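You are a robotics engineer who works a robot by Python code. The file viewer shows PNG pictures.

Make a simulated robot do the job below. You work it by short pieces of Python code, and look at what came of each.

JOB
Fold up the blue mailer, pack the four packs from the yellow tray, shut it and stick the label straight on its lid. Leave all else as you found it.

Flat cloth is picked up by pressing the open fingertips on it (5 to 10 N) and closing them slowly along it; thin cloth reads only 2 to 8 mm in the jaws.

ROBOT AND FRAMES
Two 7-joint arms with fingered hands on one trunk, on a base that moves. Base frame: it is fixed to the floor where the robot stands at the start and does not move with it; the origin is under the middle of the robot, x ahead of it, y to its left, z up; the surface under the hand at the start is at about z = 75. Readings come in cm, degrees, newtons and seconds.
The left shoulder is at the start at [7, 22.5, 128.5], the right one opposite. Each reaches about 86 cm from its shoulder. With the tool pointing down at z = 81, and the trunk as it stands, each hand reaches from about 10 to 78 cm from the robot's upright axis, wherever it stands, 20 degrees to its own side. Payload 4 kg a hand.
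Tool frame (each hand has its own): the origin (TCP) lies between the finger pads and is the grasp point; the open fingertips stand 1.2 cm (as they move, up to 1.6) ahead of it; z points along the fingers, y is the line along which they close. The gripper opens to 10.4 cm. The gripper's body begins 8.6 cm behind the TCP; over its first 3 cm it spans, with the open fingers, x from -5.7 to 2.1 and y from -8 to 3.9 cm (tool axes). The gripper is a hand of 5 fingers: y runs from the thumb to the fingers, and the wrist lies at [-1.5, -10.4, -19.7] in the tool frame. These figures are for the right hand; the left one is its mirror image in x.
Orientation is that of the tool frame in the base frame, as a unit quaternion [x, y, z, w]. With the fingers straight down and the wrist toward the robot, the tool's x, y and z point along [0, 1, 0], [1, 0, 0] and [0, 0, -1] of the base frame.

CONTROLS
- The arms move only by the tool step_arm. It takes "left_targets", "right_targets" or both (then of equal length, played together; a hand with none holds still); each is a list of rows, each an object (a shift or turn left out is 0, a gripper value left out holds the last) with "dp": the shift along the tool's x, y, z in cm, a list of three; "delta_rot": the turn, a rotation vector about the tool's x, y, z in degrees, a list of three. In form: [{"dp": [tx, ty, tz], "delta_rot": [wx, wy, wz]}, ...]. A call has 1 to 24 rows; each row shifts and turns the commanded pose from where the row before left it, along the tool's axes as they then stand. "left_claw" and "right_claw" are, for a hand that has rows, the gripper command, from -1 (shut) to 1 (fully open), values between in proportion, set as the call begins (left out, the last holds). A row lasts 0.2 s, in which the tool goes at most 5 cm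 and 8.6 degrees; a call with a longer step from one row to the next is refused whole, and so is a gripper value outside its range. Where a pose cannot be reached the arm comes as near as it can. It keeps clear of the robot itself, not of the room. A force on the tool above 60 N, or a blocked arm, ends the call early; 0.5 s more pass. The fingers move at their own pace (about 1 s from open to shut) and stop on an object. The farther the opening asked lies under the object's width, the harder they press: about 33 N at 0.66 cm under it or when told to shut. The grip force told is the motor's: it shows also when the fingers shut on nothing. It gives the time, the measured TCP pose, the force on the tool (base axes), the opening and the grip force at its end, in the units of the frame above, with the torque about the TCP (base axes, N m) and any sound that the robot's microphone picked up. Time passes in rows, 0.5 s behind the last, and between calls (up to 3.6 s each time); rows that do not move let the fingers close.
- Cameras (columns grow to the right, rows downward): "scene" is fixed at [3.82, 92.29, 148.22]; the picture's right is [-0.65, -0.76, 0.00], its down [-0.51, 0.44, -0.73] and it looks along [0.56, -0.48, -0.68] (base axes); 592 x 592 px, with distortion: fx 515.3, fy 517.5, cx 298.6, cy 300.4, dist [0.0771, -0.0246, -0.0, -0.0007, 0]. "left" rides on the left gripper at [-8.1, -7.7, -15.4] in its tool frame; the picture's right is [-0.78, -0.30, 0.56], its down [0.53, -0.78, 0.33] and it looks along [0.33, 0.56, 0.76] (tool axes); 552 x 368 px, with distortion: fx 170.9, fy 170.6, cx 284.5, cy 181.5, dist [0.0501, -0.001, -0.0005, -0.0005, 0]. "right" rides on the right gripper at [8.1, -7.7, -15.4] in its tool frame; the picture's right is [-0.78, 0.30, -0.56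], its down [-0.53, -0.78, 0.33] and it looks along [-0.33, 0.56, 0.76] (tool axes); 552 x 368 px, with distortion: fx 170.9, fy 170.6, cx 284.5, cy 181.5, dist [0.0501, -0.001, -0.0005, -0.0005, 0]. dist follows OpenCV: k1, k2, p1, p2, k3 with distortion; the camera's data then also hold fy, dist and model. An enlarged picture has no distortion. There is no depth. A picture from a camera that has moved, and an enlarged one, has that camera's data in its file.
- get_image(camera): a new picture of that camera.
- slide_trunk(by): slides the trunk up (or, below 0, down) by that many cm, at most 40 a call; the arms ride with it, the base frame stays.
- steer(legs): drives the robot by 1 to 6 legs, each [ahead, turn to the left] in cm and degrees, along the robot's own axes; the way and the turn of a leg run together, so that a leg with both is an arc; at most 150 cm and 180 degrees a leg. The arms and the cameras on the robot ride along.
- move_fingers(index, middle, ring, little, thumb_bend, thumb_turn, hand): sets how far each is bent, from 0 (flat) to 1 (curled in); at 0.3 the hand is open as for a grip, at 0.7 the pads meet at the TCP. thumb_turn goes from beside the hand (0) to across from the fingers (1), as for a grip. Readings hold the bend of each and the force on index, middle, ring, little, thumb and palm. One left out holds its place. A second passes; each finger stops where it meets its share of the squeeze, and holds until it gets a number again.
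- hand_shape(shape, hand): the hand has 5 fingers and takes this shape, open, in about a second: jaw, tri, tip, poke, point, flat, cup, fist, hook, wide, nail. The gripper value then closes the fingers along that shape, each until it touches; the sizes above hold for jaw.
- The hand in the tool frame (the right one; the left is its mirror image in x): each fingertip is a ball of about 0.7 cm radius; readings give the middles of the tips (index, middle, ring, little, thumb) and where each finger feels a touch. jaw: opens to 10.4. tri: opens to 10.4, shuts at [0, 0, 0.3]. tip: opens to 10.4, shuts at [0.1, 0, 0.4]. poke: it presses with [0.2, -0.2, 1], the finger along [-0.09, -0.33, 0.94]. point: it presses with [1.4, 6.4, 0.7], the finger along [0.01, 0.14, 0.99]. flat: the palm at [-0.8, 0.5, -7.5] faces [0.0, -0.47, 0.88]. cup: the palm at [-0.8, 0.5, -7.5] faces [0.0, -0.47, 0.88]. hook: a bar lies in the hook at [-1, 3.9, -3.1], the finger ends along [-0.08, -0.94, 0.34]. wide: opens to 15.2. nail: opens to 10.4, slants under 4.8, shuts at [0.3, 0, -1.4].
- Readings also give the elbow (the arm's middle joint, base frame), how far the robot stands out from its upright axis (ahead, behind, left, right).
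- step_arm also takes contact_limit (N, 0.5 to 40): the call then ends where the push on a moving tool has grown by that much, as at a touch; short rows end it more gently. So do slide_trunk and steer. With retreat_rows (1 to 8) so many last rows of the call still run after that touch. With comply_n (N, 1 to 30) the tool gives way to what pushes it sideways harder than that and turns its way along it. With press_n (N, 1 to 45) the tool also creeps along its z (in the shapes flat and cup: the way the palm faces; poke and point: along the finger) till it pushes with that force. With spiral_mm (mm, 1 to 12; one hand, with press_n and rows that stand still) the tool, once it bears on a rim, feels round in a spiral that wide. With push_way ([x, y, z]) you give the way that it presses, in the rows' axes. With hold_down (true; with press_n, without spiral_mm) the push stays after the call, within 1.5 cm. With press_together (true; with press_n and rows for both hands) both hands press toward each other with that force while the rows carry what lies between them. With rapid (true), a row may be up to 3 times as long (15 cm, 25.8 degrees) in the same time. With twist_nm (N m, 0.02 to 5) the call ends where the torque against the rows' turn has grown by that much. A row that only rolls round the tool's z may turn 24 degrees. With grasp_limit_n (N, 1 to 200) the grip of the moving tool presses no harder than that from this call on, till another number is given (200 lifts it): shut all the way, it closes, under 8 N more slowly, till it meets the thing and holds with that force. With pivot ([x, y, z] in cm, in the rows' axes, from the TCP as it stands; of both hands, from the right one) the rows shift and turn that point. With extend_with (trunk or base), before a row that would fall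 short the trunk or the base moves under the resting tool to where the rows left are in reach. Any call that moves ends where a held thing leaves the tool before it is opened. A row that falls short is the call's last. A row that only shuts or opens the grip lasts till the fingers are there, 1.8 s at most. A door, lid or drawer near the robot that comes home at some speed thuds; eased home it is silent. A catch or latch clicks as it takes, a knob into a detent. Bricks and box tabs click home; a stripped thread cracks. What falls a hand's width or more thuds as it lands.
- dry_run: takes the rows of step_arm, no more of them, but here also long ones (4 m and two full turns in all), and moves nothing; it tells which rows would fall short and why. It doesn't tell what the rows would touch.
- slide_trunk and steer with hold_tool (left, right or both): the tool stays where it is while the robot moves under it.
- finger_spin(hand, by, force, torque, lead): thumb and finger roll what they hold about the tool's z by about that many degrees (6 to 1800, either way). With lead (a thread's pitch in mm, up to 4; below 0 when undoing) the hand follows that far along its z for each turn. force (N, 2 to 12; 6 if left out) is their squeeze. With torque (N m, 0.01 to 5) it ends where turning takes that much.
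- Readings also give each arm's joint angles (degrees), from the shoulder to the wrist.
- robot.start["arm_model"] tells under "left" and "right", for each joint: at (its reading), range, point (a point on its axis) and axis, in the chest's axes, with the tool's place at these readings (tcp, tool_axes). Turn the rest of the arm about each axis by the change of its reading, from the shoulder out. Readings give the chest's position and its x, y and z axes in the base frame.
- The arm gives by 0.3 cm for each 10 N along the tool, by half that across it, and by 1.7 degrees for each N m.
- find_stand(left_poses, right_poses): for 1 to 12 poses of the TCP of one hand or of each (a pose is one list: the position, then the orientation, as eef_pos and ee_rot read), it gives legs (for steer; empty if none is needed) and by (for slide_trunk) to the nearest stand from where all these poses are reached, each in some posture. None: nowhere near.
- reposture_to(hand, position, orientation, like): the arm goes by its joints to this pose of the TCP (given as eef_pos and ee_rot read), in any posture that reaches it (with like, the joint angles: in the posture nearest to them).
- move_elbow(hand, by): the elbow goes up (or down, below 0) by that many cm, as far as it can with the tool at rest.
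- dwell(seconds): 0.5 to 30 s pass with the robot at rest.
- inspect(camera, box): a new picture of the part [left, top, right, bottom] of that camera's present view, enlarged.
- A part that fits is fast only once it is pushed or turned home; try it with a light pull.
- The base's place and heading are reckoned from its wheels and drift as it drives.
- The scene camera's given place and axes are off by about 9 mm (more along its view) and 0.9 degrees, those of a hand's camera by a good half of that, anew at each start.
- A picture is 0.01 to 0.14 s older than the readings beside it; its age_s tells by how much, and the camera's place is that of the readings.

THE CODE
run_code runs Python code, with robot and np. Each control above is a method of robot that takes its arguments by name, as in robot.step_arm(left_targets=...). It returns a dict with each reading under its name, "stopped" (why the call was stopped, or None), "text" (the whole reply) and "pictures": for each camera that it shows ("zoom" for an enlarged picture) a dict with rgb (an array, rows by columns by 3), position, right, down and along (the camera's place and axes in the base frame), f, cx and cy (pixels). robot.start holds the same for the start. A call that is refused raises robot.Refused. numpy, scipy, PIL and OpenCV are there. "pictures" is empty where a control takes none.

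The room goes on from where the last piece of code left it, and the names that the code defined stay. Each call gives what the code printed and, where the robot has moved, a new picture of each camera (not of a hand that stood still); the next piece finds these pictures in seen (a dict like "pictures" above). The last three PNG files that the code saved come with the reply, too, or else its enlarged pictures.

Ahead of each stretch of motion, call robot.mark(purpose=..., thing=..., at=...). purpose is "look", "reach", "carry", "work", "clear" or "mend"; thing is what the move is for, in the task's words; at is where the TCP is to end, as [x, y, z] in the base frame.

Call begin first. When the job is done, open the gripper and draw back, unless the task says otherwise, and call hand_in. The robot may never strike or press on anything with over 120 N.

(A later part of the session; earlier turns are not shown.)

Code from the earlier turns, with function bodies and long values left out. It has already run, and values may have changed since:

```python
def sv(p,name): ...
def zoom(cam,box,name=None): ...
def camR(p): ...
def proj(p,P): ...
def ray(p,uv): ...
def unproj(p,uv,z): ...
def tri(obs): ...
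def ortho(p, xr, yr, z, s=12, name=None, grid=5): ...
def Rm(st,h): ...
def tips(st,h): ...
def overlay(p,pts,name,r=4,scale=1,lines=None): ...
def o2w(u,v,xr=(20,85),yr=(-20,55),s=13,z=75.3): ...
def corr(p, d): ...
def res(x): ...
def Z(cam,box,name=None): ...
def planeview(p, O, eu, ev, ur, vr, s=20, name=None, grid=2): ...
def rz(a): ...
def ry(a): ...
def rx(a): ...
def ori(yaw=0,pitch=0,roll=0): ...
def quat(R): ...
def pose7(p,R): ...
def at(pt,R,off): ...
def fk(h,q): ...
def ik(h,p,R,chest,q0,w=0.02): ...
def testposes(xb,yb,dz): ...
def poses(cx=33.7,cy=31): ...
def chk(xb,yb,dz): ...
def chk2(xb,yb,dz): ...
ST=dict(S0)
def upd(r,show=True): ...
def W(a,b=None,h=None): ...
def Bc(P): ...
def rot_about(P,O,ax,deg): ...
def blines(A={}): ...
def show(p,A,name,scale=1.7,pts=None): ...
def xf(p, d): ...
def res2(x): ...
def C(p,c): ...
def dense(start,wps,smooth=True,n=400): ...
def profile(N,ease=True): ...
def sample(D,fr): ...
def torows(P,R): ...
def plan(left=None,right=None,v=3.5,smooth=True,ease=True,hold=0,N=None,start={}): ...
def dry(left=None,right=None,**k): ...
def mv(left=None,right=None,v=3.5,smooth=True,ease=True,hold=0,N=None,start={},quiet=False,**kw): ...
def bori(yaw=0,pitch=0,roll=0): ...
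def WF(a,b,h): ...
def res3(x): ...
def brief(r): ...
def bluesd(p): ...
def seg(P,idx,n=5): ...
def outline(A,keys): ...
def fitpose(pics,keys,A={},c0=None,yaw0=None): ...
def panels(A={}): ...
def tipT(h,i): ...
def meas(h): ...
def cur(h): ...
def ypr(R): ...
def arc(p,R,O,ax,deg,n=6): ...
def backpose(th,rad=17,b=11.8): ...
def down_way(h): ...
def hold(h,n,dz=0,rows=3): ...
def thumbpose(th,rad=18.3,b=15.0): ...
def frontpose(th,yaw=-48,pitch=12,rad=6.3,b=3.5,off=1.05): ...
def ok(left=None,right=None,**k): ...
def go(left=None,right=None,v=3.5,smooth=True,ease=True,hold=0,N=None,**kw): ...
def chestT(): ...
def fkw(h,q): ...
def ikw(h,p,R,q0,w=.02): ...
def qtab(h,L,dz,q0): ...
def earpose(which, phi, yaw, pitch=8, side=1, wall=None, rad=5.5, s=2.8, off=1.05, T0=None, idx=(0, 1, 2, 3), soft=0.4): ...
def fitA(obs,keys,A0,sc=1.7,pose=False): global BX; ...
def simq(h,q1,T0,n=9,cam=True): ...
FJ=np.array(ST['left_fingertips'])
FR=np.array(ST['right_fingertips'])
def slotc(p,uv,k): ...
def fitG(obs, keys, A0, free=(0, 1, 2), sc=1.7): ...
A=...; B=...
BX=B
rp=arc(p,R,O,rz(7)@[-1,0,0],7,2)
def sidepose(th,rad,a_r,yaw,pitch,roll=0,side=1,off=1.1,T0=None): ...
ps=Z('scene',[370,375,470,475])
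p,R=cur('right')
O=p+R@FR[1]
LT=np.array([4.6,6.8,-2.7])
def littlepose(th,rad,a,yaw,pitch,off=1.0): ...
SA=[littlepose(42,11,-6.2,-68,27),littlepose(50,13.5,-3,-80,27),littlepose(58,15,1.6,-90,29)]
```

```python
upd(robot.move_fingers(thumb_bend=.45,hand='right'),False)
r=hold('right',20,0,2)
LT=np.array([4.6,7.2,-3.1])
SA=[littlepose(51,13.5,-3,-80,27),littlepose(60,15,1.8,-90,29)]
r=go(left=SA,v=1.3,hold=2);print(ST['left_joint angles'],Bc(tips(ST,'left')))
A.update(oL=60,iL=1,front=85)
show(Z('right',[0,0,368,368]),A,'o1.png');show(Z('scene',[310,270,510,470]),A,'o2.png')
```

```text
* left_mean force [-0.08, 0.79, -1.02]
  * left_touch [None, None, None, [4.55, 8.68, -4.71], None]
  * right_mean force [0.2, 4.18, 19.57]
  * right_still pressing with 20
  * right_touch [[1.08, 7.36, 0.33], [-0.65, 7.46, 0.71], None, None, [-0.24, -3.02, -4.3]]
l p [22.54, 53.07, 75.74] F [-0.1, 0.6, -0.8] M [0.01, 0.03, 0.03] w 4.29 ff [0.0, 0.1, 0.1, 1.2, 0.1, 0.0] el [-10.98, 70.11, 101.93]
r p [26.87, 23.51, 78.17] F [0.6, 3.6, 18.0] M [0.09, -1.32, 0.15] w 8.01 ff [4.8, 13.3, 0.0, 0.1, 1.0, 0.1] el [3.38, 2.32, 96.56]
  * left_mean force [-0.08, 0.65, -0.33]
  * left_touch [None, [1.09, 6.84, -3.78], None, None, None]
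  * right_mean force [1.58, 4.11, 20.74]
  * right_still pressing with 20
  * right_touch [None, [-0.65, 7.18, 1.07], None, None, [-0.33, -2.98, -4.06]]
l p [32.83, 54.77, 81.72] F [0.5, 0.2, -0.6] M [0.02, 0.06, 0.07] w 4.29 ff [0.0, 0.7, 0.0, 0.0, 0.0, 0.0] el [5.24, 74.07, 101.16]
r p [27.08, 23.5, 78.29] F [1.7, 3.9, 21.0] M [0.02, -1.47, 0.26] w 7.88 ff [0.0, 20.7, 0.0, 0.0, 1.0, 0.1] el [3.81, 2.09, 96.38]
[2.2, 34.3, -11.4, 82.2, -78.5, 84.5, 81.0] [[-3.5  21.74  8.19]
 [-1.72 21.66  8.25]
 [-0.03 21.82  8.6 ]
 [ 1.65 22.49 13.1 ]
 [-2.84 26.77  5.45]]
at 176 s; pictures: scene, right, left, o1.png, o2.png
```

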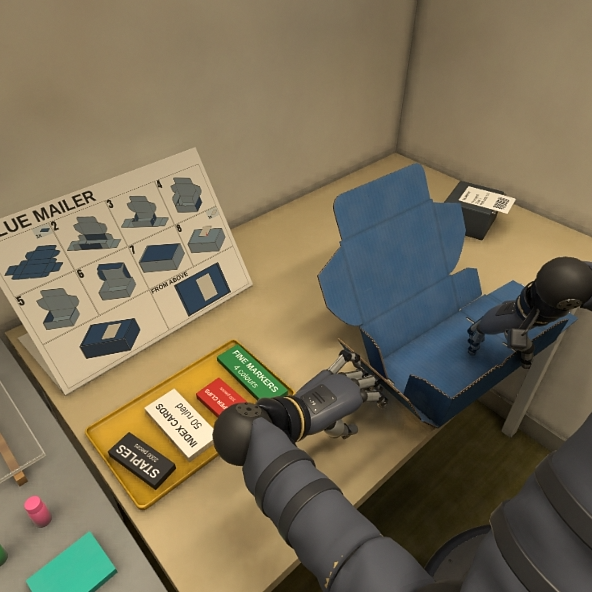

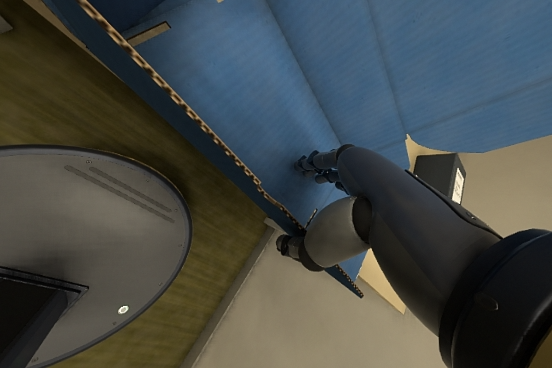

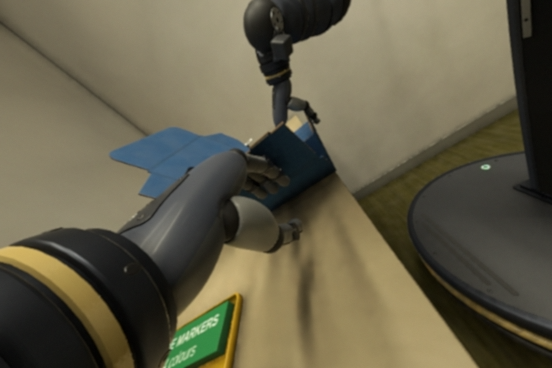

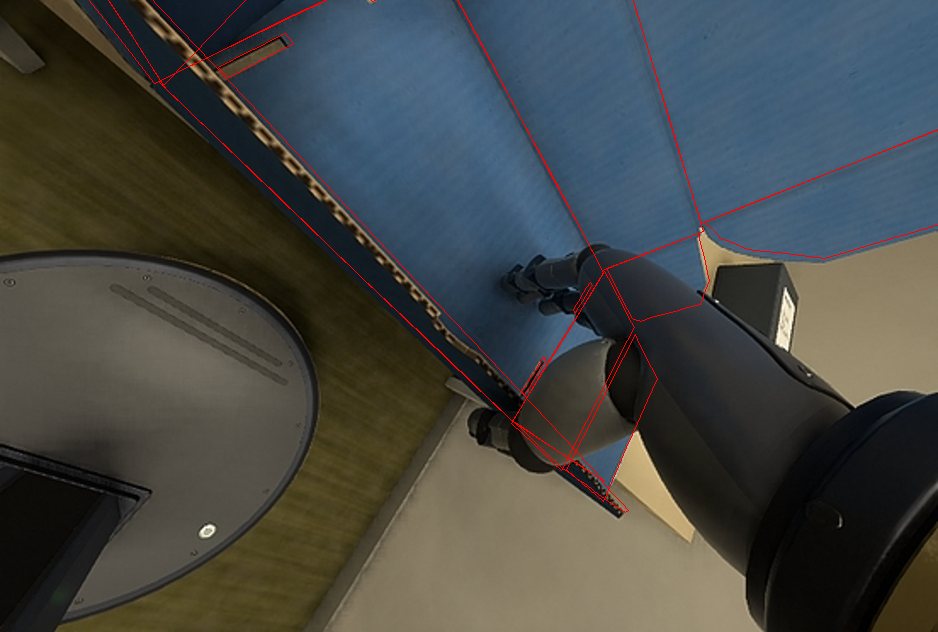

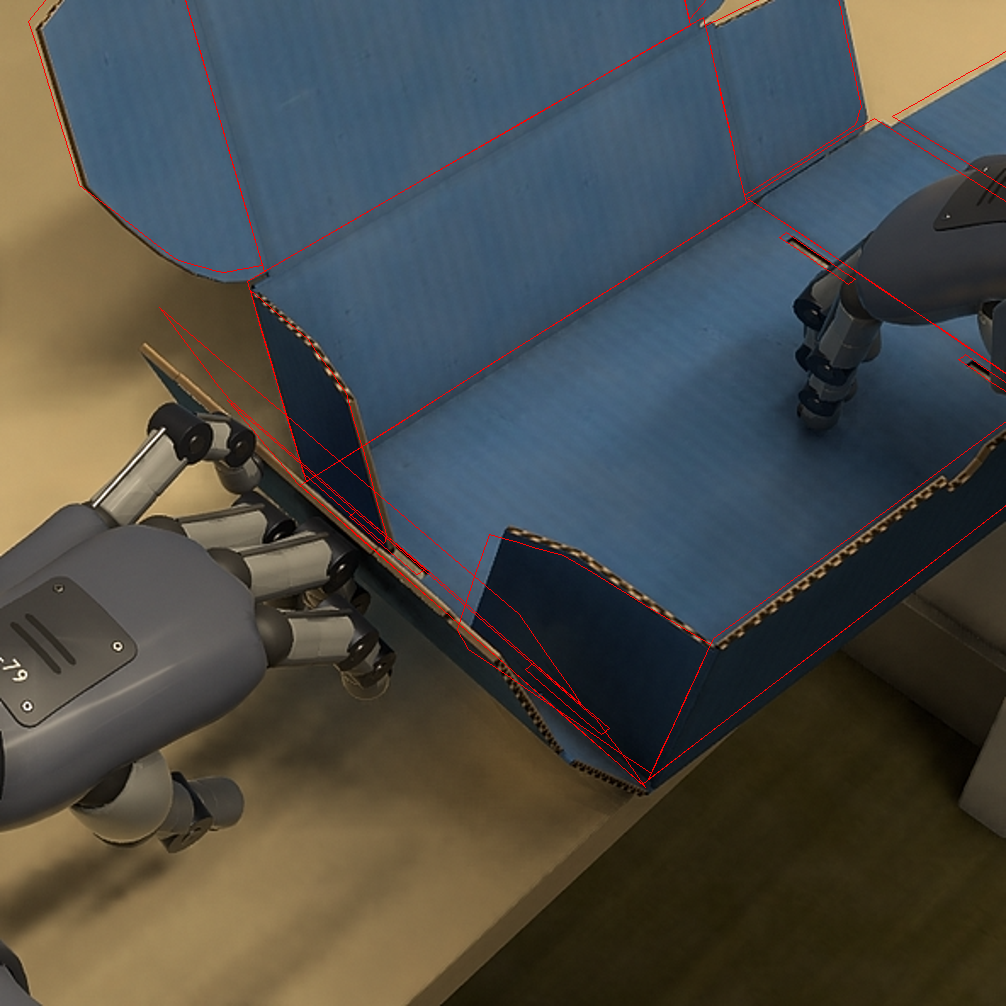

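```python
upd(robot.move_fingers(index=.2,middle=.2,ring=.2,little=.2,hand='left'),False)
SA=[sidepose(70,12.5,.2,-90,29),sidepose(80,13.8,.4,-90,30),sidepose(90,14.5,.5,-90,30)]
r=go(left=SA,v=1.2,hold=2);print(ST['left_joint angles'],Bc(tips(ST,'left')),ST['left_fingertips'])
A.update(oL=89,iL=3,front=84,efL=90,ebL=90)
show(Z('right',[0,0,368,368]),A,'o1.png');show(Z('scene',[310,270,510,470]),A,'o2.png');show(Z('left',[200,60,400,260]),A,'o3.png')
```

```text
* left_mean force [-0.17, 0.74, 0.06]
  * left_touch [None, [0.78, 7.64, 0.9], None, None, None]
  * right_mean force [1.85, 3.6, 20.37]
  * right_still pressing with 20
  * right_touch [None, [-0.66, 7.19, 1.03], None, None, [-0.27, -3.08, -4.17]]
l p [33.13, 49.18, 86.25] F [-0.9, 0.5, -0.6] M [-0.03, -0.02, 0.0] w 6.89 ff [0.0, 0.7, 0.1, 0.0, 0.0, 0.1] el [4.94, 73.64, 100.77]
r p [27.08, 23.5, 78.29] F [1.8, 3.7, 20.6] M [0.01, -1.49, 0.27] w 7.88 ff [0.0, 20.5, 0.1, 0.0, 0.8, 0.0] el [3.81, 2.09, 96.38]
[2.0, 33.3, -13.7, 94.6, -80.5, 79.7, 92.6] [[-3.08 14.2  14.63]
 [-1.3  13.72 14.39]
 [ 0.53 13.93 15.08]
 [ 2.27 15.71 16.23]
 [-2.36 21.18  9.97]] [[-0.7, 6.91, -0.29], [1.08, 7.21, 0.17], [2.91, 7.37, -0.53], [4.65, 6.4, -2.41], [0.02, -1.46, 0.29]]
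at 180 s; pictures: scene, left, o1.png, o2.png, o3.png
```

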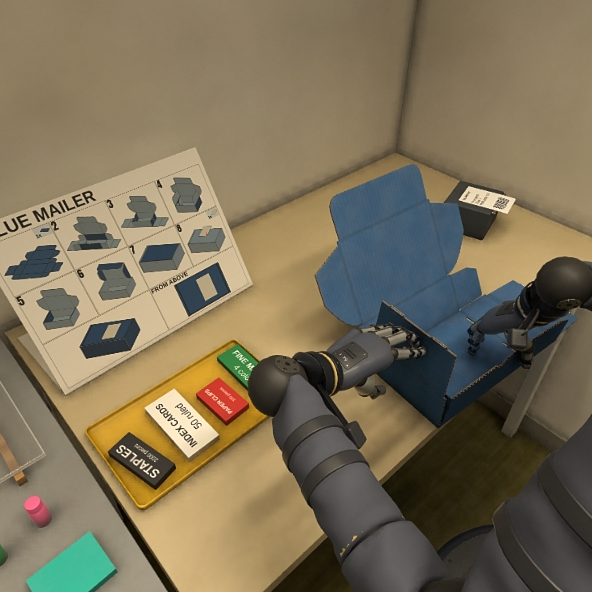

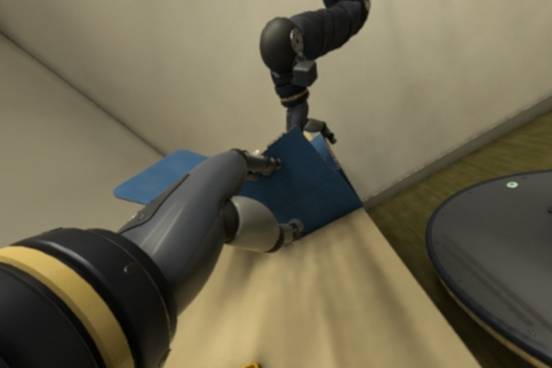

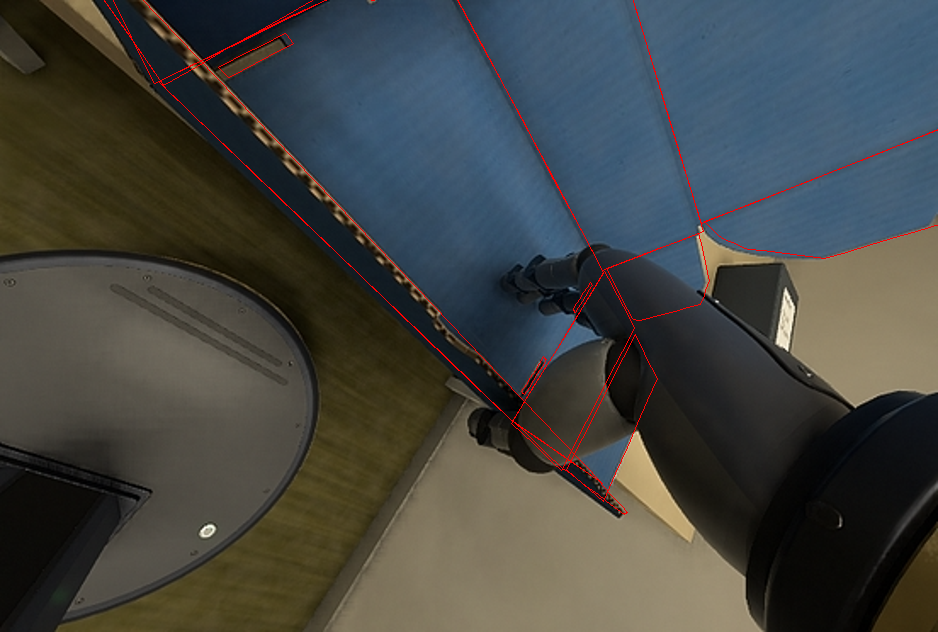

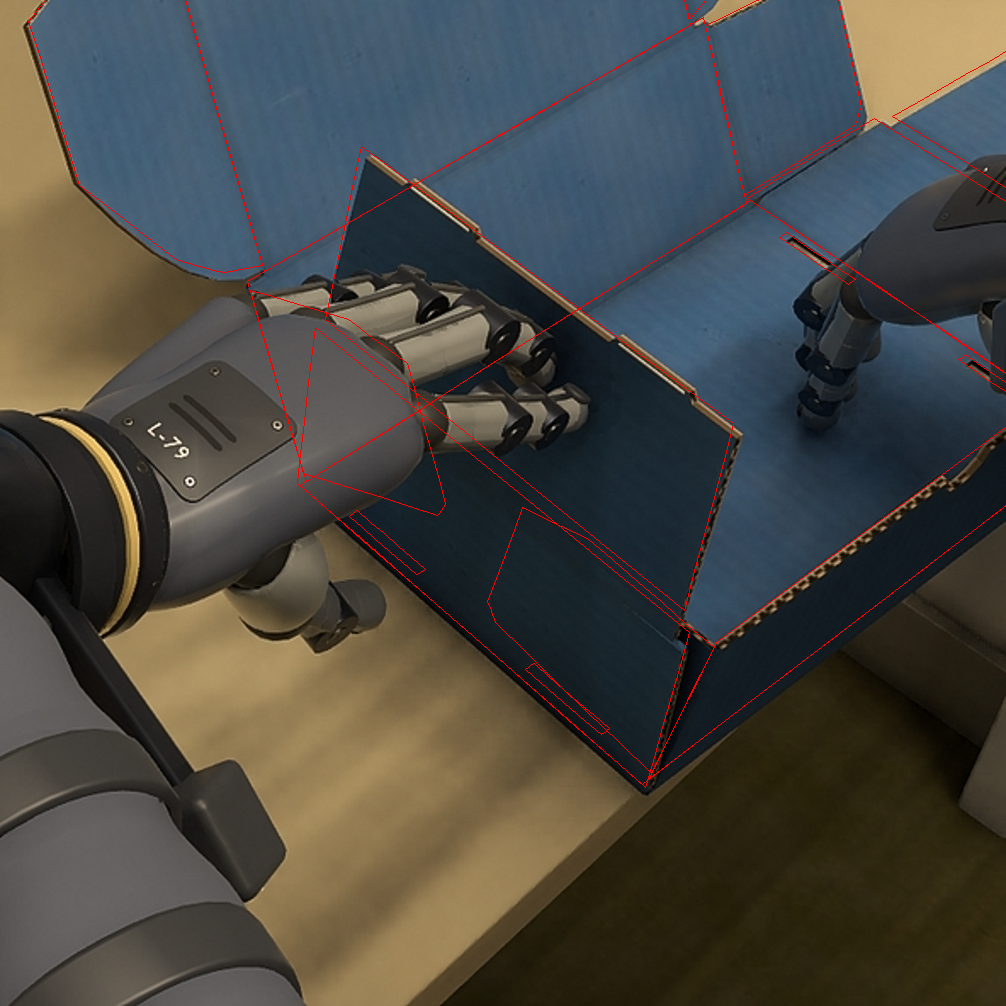

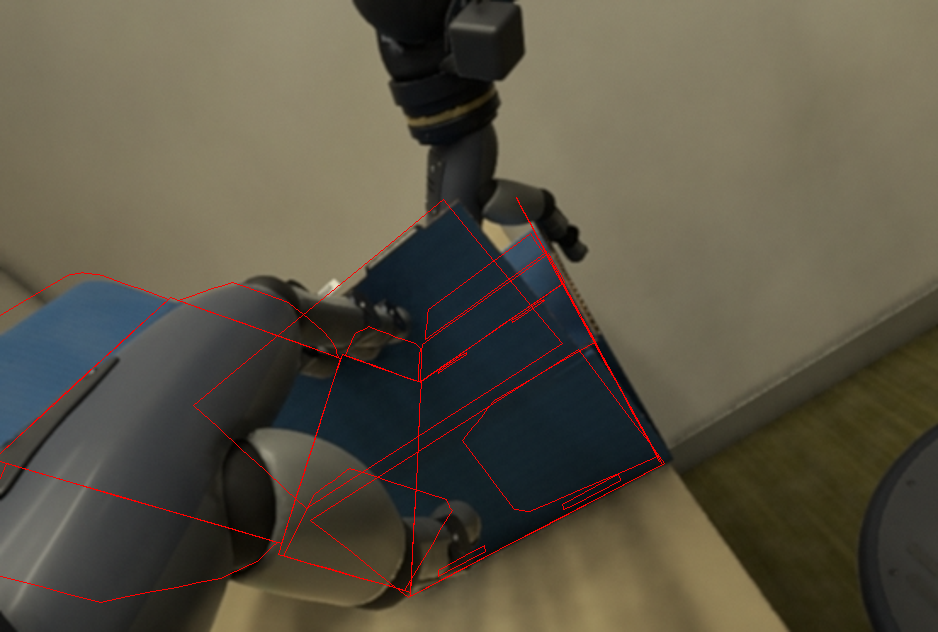

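```python
BX={'c':BX['c']+rz(BX['yaw'])@[-.2,0,0],'yaw':BX['yaw']}
p,R=meas('right');print('rcam',Bc(p+R@[8.1,-7.7,-15.4]),'rwrist',Bc(p+R@[-1.5,-10.4,-19.7]),ypr(R))
upd(robot.move_fingers(thumb_bend=.55,hand='right'),False)
r=hold('right',20,0,2)
A.update(front=86)
show(Z('scene',[410,350,490,430]),A,'o2.png')
```

```text
rcam [-11.66   5.19  17.92] rwrist [-11.48  -3.22  24.79] [  3.46 -18.08 -12.94]
STOPPED stopped in row 3 (right hand): the held thing left the tool; the commanded pose is now the measured one
  * left_mean force [0.82, -0.08, -0.5]
  * left_touch [None, [0.79, 7.76, 0.92], None, None, None]
  * right_mean force [1.59, 3.28, 18.44]
  * right_touch [None, [-0.68, 6.89, 1.2], None, None, [-0.26, -3.18, -4.09]]
  * stopped in row 3 (right hand) the held thing left the tool; the commanded pose is now the measured one
l p [33.14, 49.02, 86.33] F [0.8, 1.0, -0.1] M [-0.02, 0.01, 0.03] w 6.9 ff [0.1, 0.6, 0.0, 0.0, 0.0, 0.0] el [4.94, 73.64, 100.77]
r p [27.18, 23.54, 78.18] F [0.7, 0.7, 4.3] M [0.01, -0.32, 0.08] w 8.28 ff [0.1, 4.1, 0.0, 0.0, 0.7, 0.0] el [3.66, 2.02, 96.46]
at 182 s; pictures: scene, right, o2.png
```

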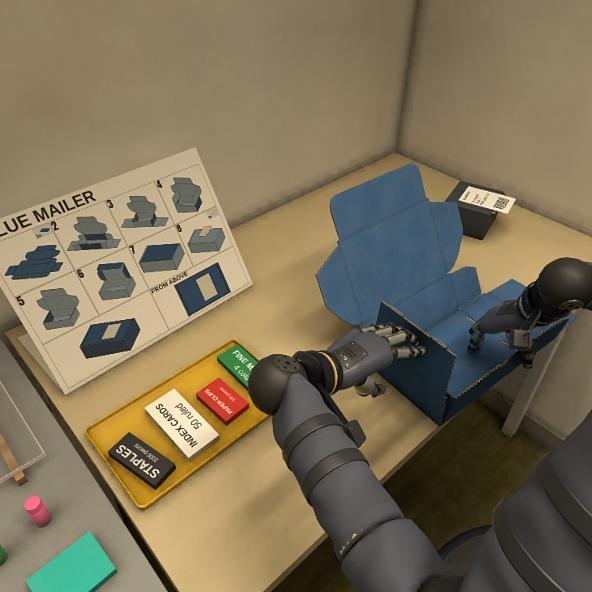

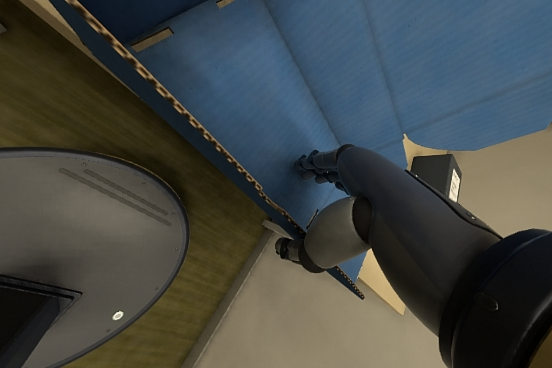

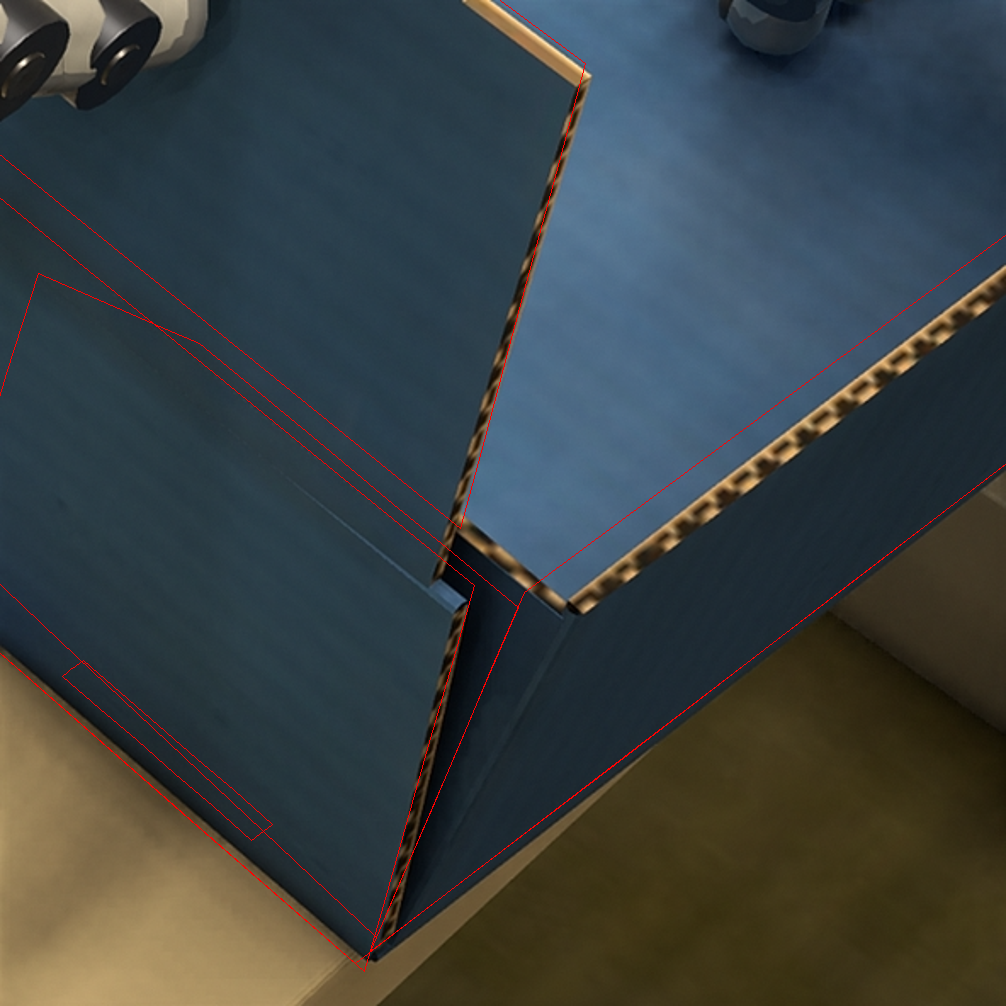

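```python
print(ST['right_bend'],ST['right_fingertips'])
ea,eb,ez=rz(BX['yaw']).T
p,R=cur('right');O=p+R@tipT('right',1)
rp=arc(p,R,O,eb,8,2)
r=go(right=rp,N=3,hold=3,press_n=18,push_way=down_way('right'),hold_down=True);print(ypr(Rm(ST,'right')),ST['right_bend'])
A.update(front=87)
show(Z('scene',[410,350,490,430]),A,'o2.png')
```

```text
[0.25, 0.26, 0.25, 0.24, 0.58, 1.0] [[0.71, 6.62, -0.01], [-1.05, 6.52, 0.57], [-2.76, 6.73, -0.21], [-4.51, 6.11, -2.17], [-0.83, -3.12, 0.24]]
  * left_mean force [0.07, 0.53, 0.37]
  * left_touch [None, [0.81, 7.66, 0.85], None, None, None]
  * right_mean force [1.53, 2.4, 20.14]
  * right_still pressing with 18
  * right_touch [[1.19, 7.31, 0.35], [-0.71, 7.35, 0.67], None, None, [-0.37, -2.99, -3.54]]
l p [33.05, 49.2, 86.31] F [-0.1, -0.3, -0.7] M [-0.01, 0.02, 0.04] w 6.92 ff [0.1, 0.6, 0.1, 0.0, 0.0, 0.0] el [4.94, 73.64, 100.77]
r p [27.77, 23.76, 78.79] F [-0.6, 1.8, 16.6] M [0.19, -1.13, 0.15] w 8.45 ff [11.0, 5.3, 0.1, 0.1, 1.1, 0.1] el [5.68, 3.35, 96.43]
[  3.93 -23.98 -12.04] [0.26, 0.24, 0.25, 0.24, 0.55, 1.0]
at 184 s; pictures: scene, right, o2.png
```

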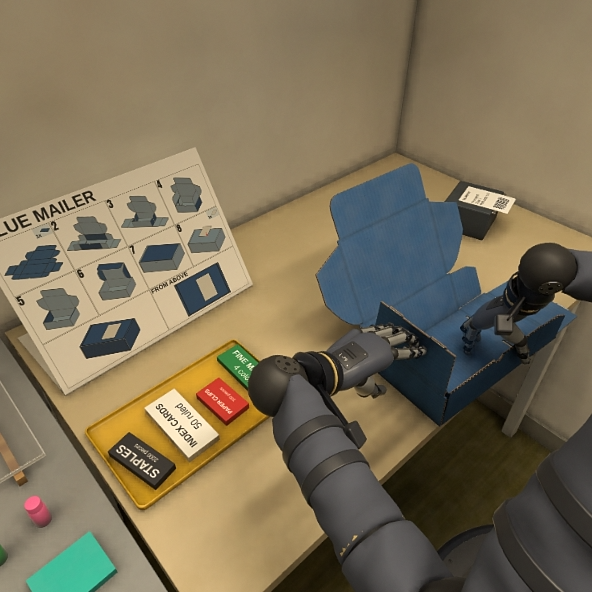

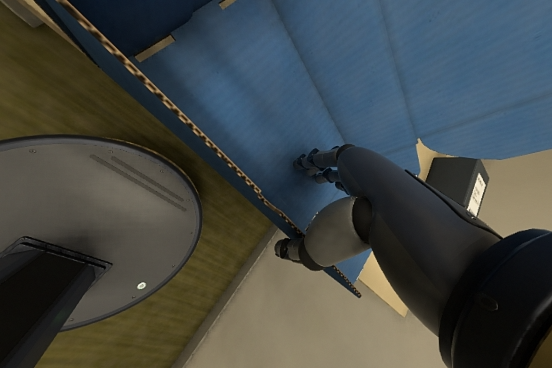

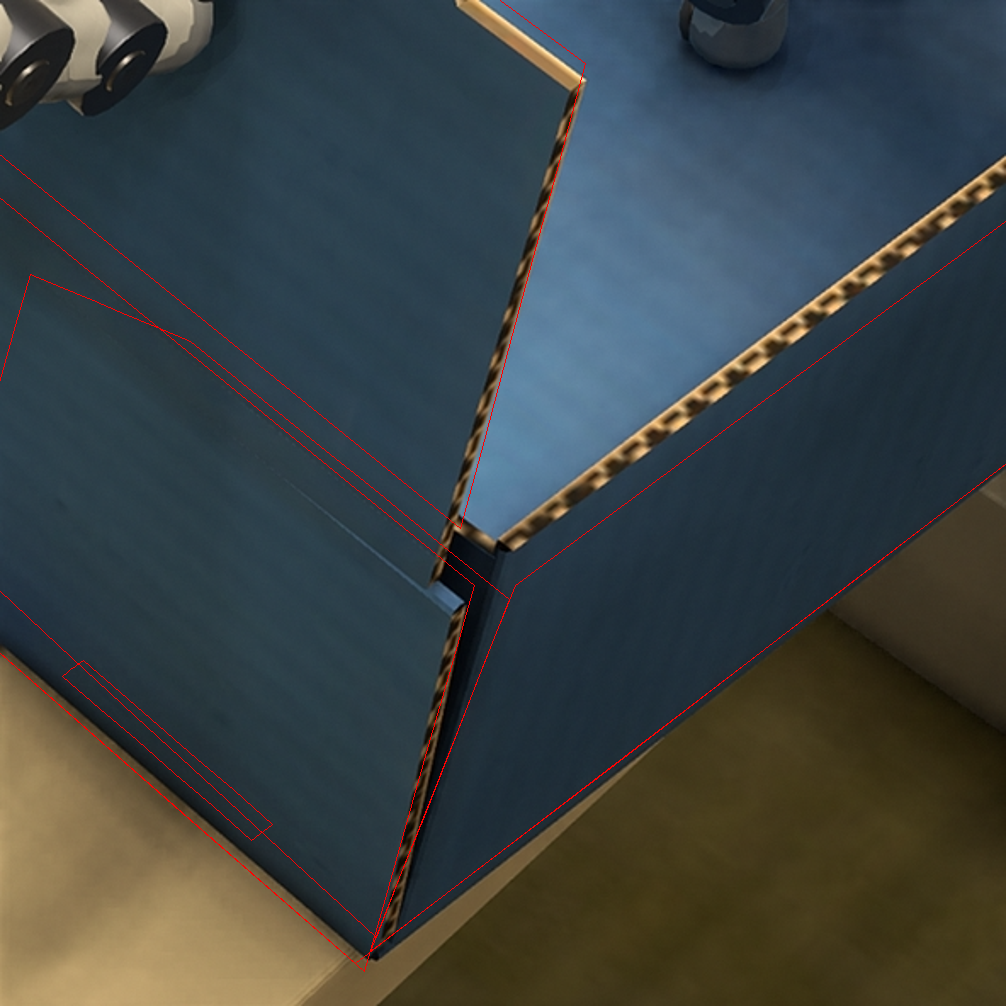

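```python
FJ=np.array([[-0.75,7.05,-0.32],[1.08,7.35,0.13],[2.9,7.4,-0.52],[4.6,6.35,-2.37],[0.02,-1.46,0.29]])
def innerpose(psi,pitch=30,rad=6.2,a=-1.2,side=1,off=1.1,T0=None,hinge=(12.3,8.4)):
    T0=FJ*[side,1,1] if T0 is None else T0
    t=np.radians(psi);R=bori(-90*side,pitch)
    m=[a,side*(hinge[0]-rad*np.sin(t)+off*np.cos(t)),hinge[1]+rad*np.cos(t)+off*np.sin(t)]
    return at(W(*m),R,T0[1]),R
SB=[innerpose(t) for t in(12,25,38,51,64)]
for p,R in SB[-1:]: print(Bc(p+FJ@R.T).ravel())
robot.mark(purpose='work',thing='blue mailer (roll the left inner wall over the ears)',at=[float(v) for v in SB[-1][0]])
r=go(left=SB,v=.7,hold=2);print(Bc(tips(ST,'left')))
A.update(front=90,oL=90,iL=64,back=70)
show(Z('right',[0,0,368,368]),A,'o1.png');show(Z('scene',[330,270,510,450]),A,'o2.png');show(Z('left',[180,40,420,280]),A,'o3.png')
```

```text
[-3.03  7.69 12.35 -1.2   7.21 12.11  0.62  7.49 12.69  2.32  9.33 13.77 -2.26 14.76  7.56]
  * left_mean force [0.08, 2.33, 2.0]
  * left_touch [None, [1.02, 7.55, 0.91], None, None, None]
  * right_mean force [3.07, 2.09, 17.83]
  * right_still pressing with 18
  * right_touch [None, [-0.47, 7.24, 1.05], None, None, [-0.55, -2.89, -3.11]]
l p [32.86, 42.81, 83.94] F [0.1, 3.7, 1.6] M [-0.17, -0.02, 0.01] w 6.99 ff [0.0, 2.9, 0.0, 0.1, 0.1, 0.0] el [5.31, 70.49, 99.13]
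r p [27.97, 23.82, 78.92] F [2.4, 1.5, 17.3] M [0.0, -1.39, 0.11] w 7.03 ff [0.0, 18.4, 0.0, 0.1, 1.5, 0.0] el [5.64, 3.34, 96.27]
[[-2.85  7.78 12.43]
 [-1.16  7.33 12.08]
 [ 0.69  7.59 12.81]
 [ 2.41  9.38 13.95]
 [-2.23 14.8   7.66]]
at 187 s; pictures: scene, right, left, o1.png, o2.png, o3.png
```

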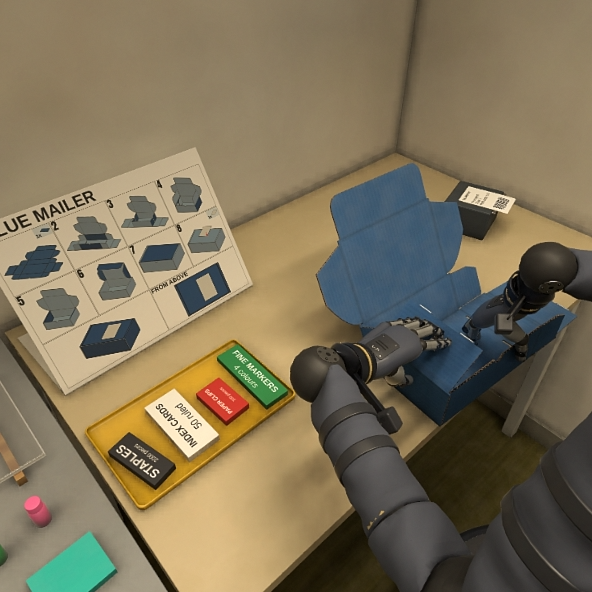

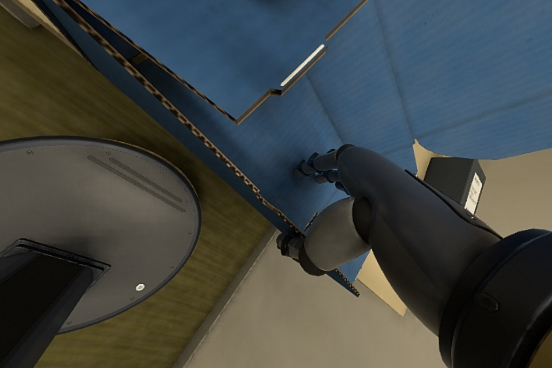

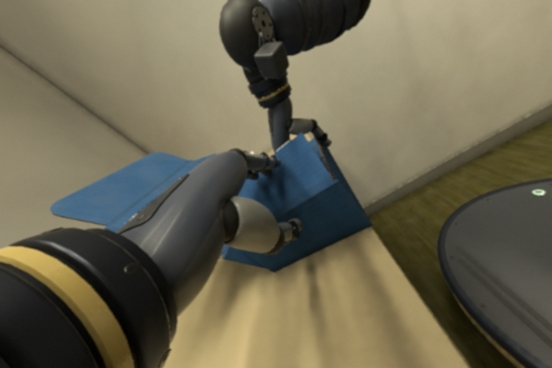

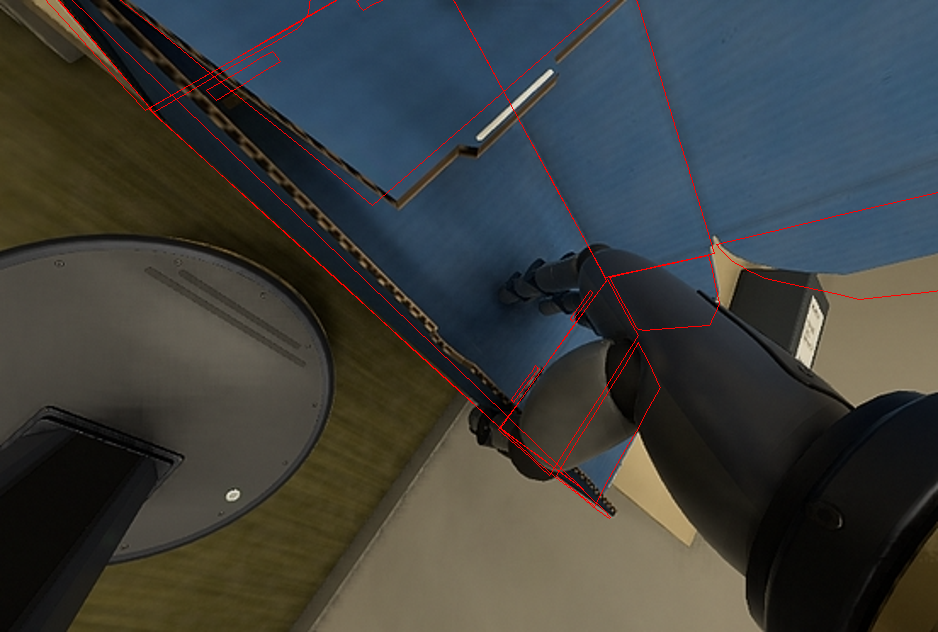

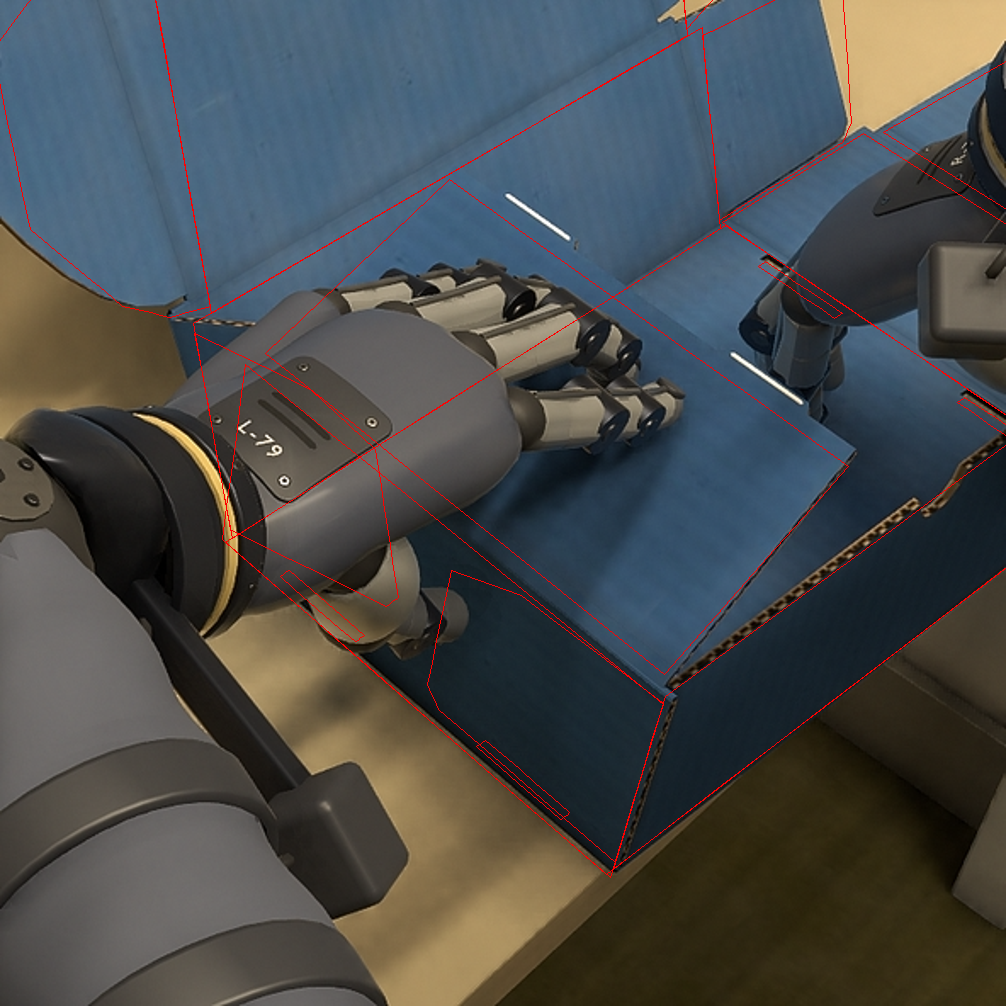

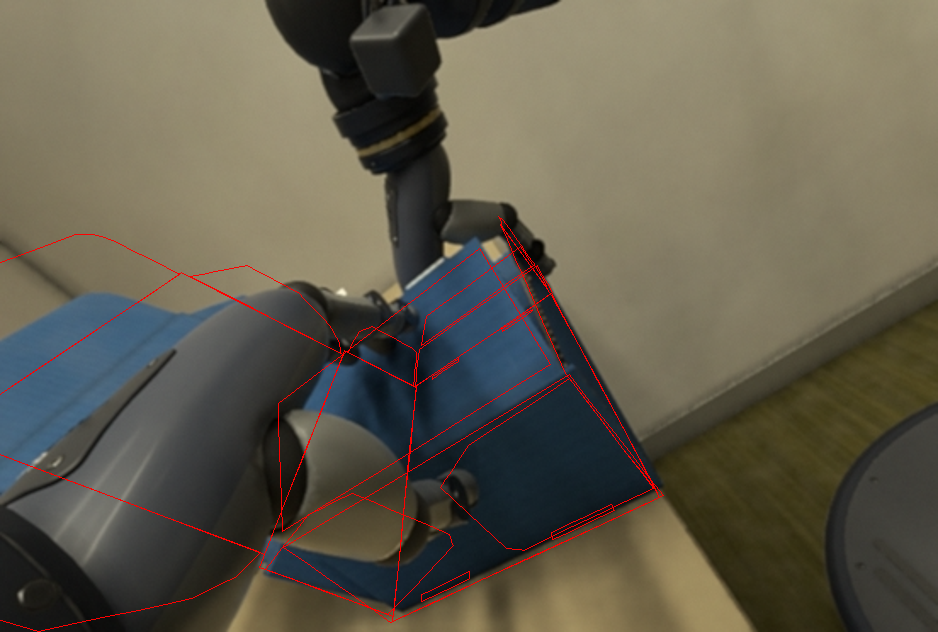

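```python
A.update(front=93,oL=91,iL=64,back=61,ebL=90)
ps=Z('scene',[345,305,415,375],'z1.png');show(ps,A,'o2.png')
pr=Z('right',[150,0,350,150],'z2.png')
for e in(80,90,100,110,120,130):
    A2=dict(A,ebL=e);P=panels(A2)['ebL'];print(e,P[3],P[4],(proj(ps,W(P[[5,4,3]]))*1.7).ravel())
```

```text
80 [ 4.57 13.56  9.17] [ 7.29 13.12  9.03] [212.02 329.85 433.6  446.01 571.07 586.44]
90 [ 4.47 12.23  9.23] [ 7.22 12.23  9.07] [212.02 329.85 492.67 414.11 659.49 537.44]
100 [ 4.57 10.9   9.17] [ 7.29 11.33  9.03] [212.02 329.85 542.5  380.5  733.21 485.83]
110 [4.87 9.61 9.01] [ 7.49 10.46  8.92] [212.02 329.85 581.52 346.37 789.92 433.55]
120 [5.36 8.4  8.73] [7.82 9.64 8.73] [212.02 329.85 608.64 312.88 828.1  382.46]
130 [6.03 7.31 8.36] [8.28 8.9  8.48] [212.02 329.85 623.23 281.11 847.06 334.27]
at 187 s; pictures: z1.png, o2.png, z2.png
```

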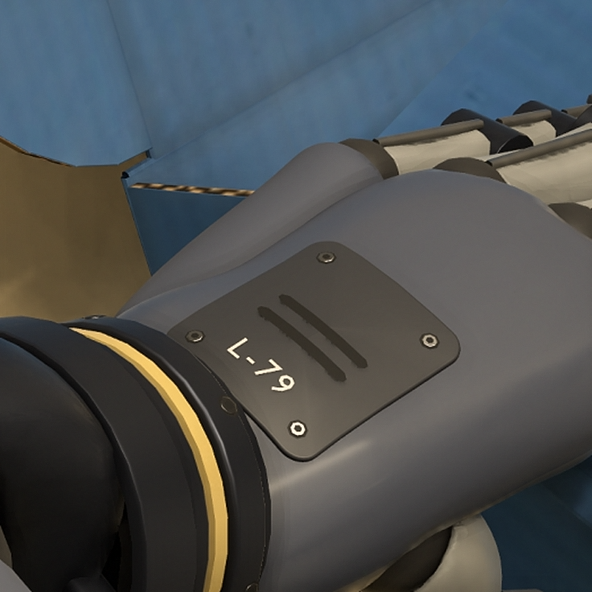

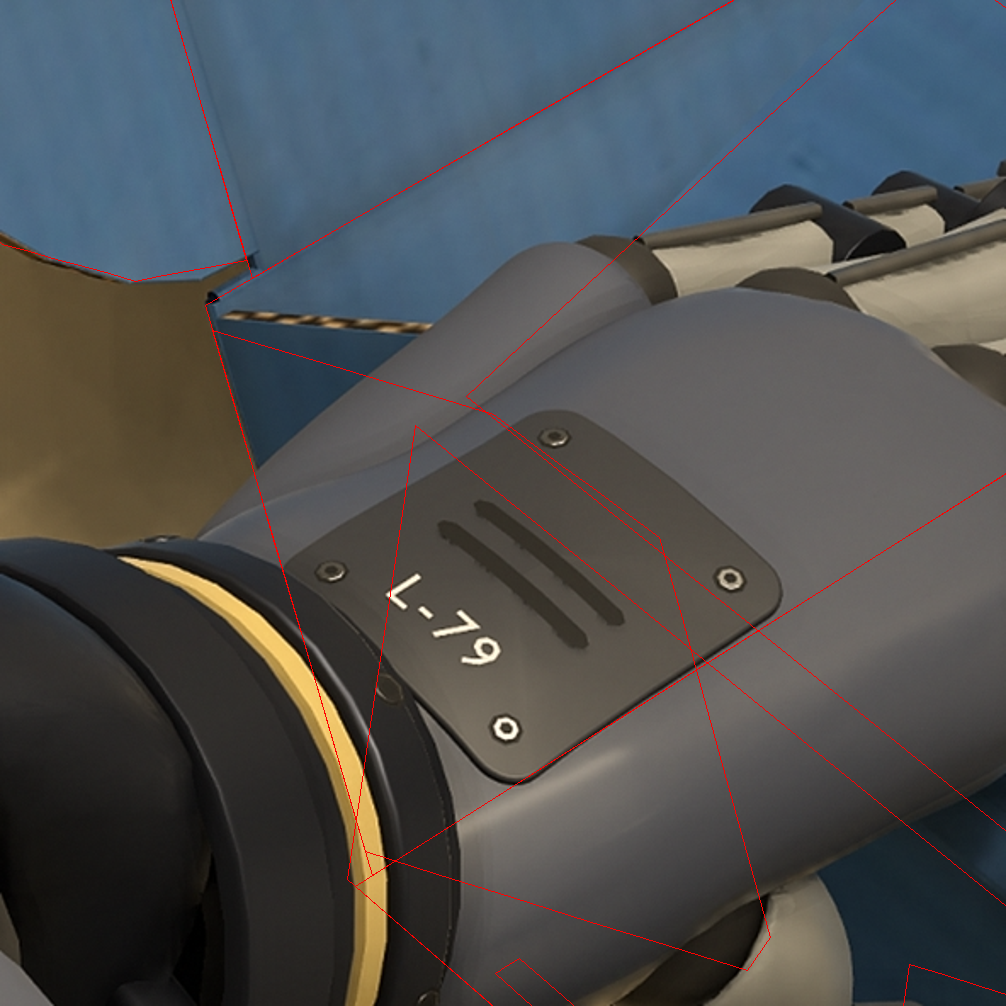

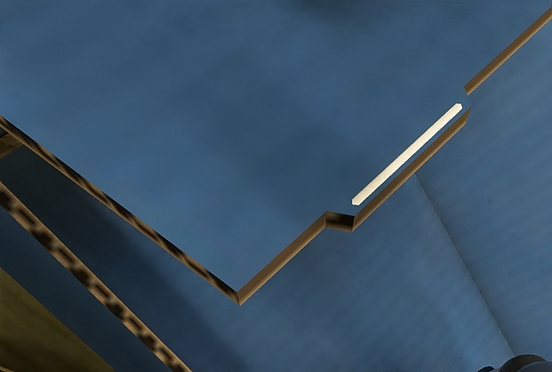

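```python
robot.mark(purpose='reach',thing='blue mailer (lid top, to pull the back wall upright)',at=[float(v) for v in W(22,-2,26)])
upd(robot.move_fingers(thumb_bend=.1,hand='right'))
tr=tips(ST,'right')[1];FRm=np.array([-1.05,6.7,.2])
Ra=bori(3,-20,-8);Rb=bori(0,-5)
rp=[(at(tr+[0,0,4],Ra,FRm),Ra),(at(W(0.5,-6,12),bori(2,-12,-3),FRm),bori(2,-12,-3)),(at(W(9,-4,23),Rb,FRm),Rb),(at(W(20,-2,31),bori(0,3),FRm),bori(0,3))]
r=go(right=rp,v=3.8,hold=1);print(ST['right_joint angles'])
A.update(front=82,oL=91,iL=64,back=61,ebL=108)
show(Z('scene',[300,150,592,442]),A,'o2.png');show(Z('right',[60,60,360,360]),A,'o1.png')
```

```text
* left_mean force [-0.22, 2.1, 1.59]
  * left_touch [None, [1.04, 7.63, 0.81], None, None, None]
  * right_mean force [1.21, 0.65, 15.99]
  * right_touch [None, [-0.57, 6.89, 1.04], None, None, None]
l p [32.83, 42.82, 83.94] F [-0.4, 1.7, 1.0] M [-0.18, -0.01, 0.02] w 7.08 ff [0.0, 2.4, 0.0, 0.0, 0.0, 0.0] el [5.31, 70.49, 99.13]
r p [27.91, 23.45, 78.95] F [1.3, -3.9, 20.9] M [-0.24, -1.25, -0.2] w 11.42 ff [0.0, 20.1, 0.1, 0.1, 0.0, 0.1] el [5.58, 3.39, 96.22]
  * left_touch [None, [1.01, 7.9, 0.83], None, None, None]
l p [32.83, 42.71, 83.93] F [0.5, 1.1, 1.7] M [-0.15, -0.01, 0.03] w 7.11 ff [0.1, 1.5, 0.1, 0.1, 0.1, 0.0] el [5.31, 70.49, 99.13]
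r p [48.07, 27.8, 105.92] F [0.6, -0.1, 0.9] M [-0.02, -0.03, -0.01] w 12.37 ff [0.0, 0.0, 0.0, 0.0, 0.1, 0.0] el [23.23, 11.61, 101.65]
[33.1, 1.2, -30.5, 117.0, -4.4, -112.3, 31.4]
at 191 s; pictures: scene, right, o2.png, o1.png
```

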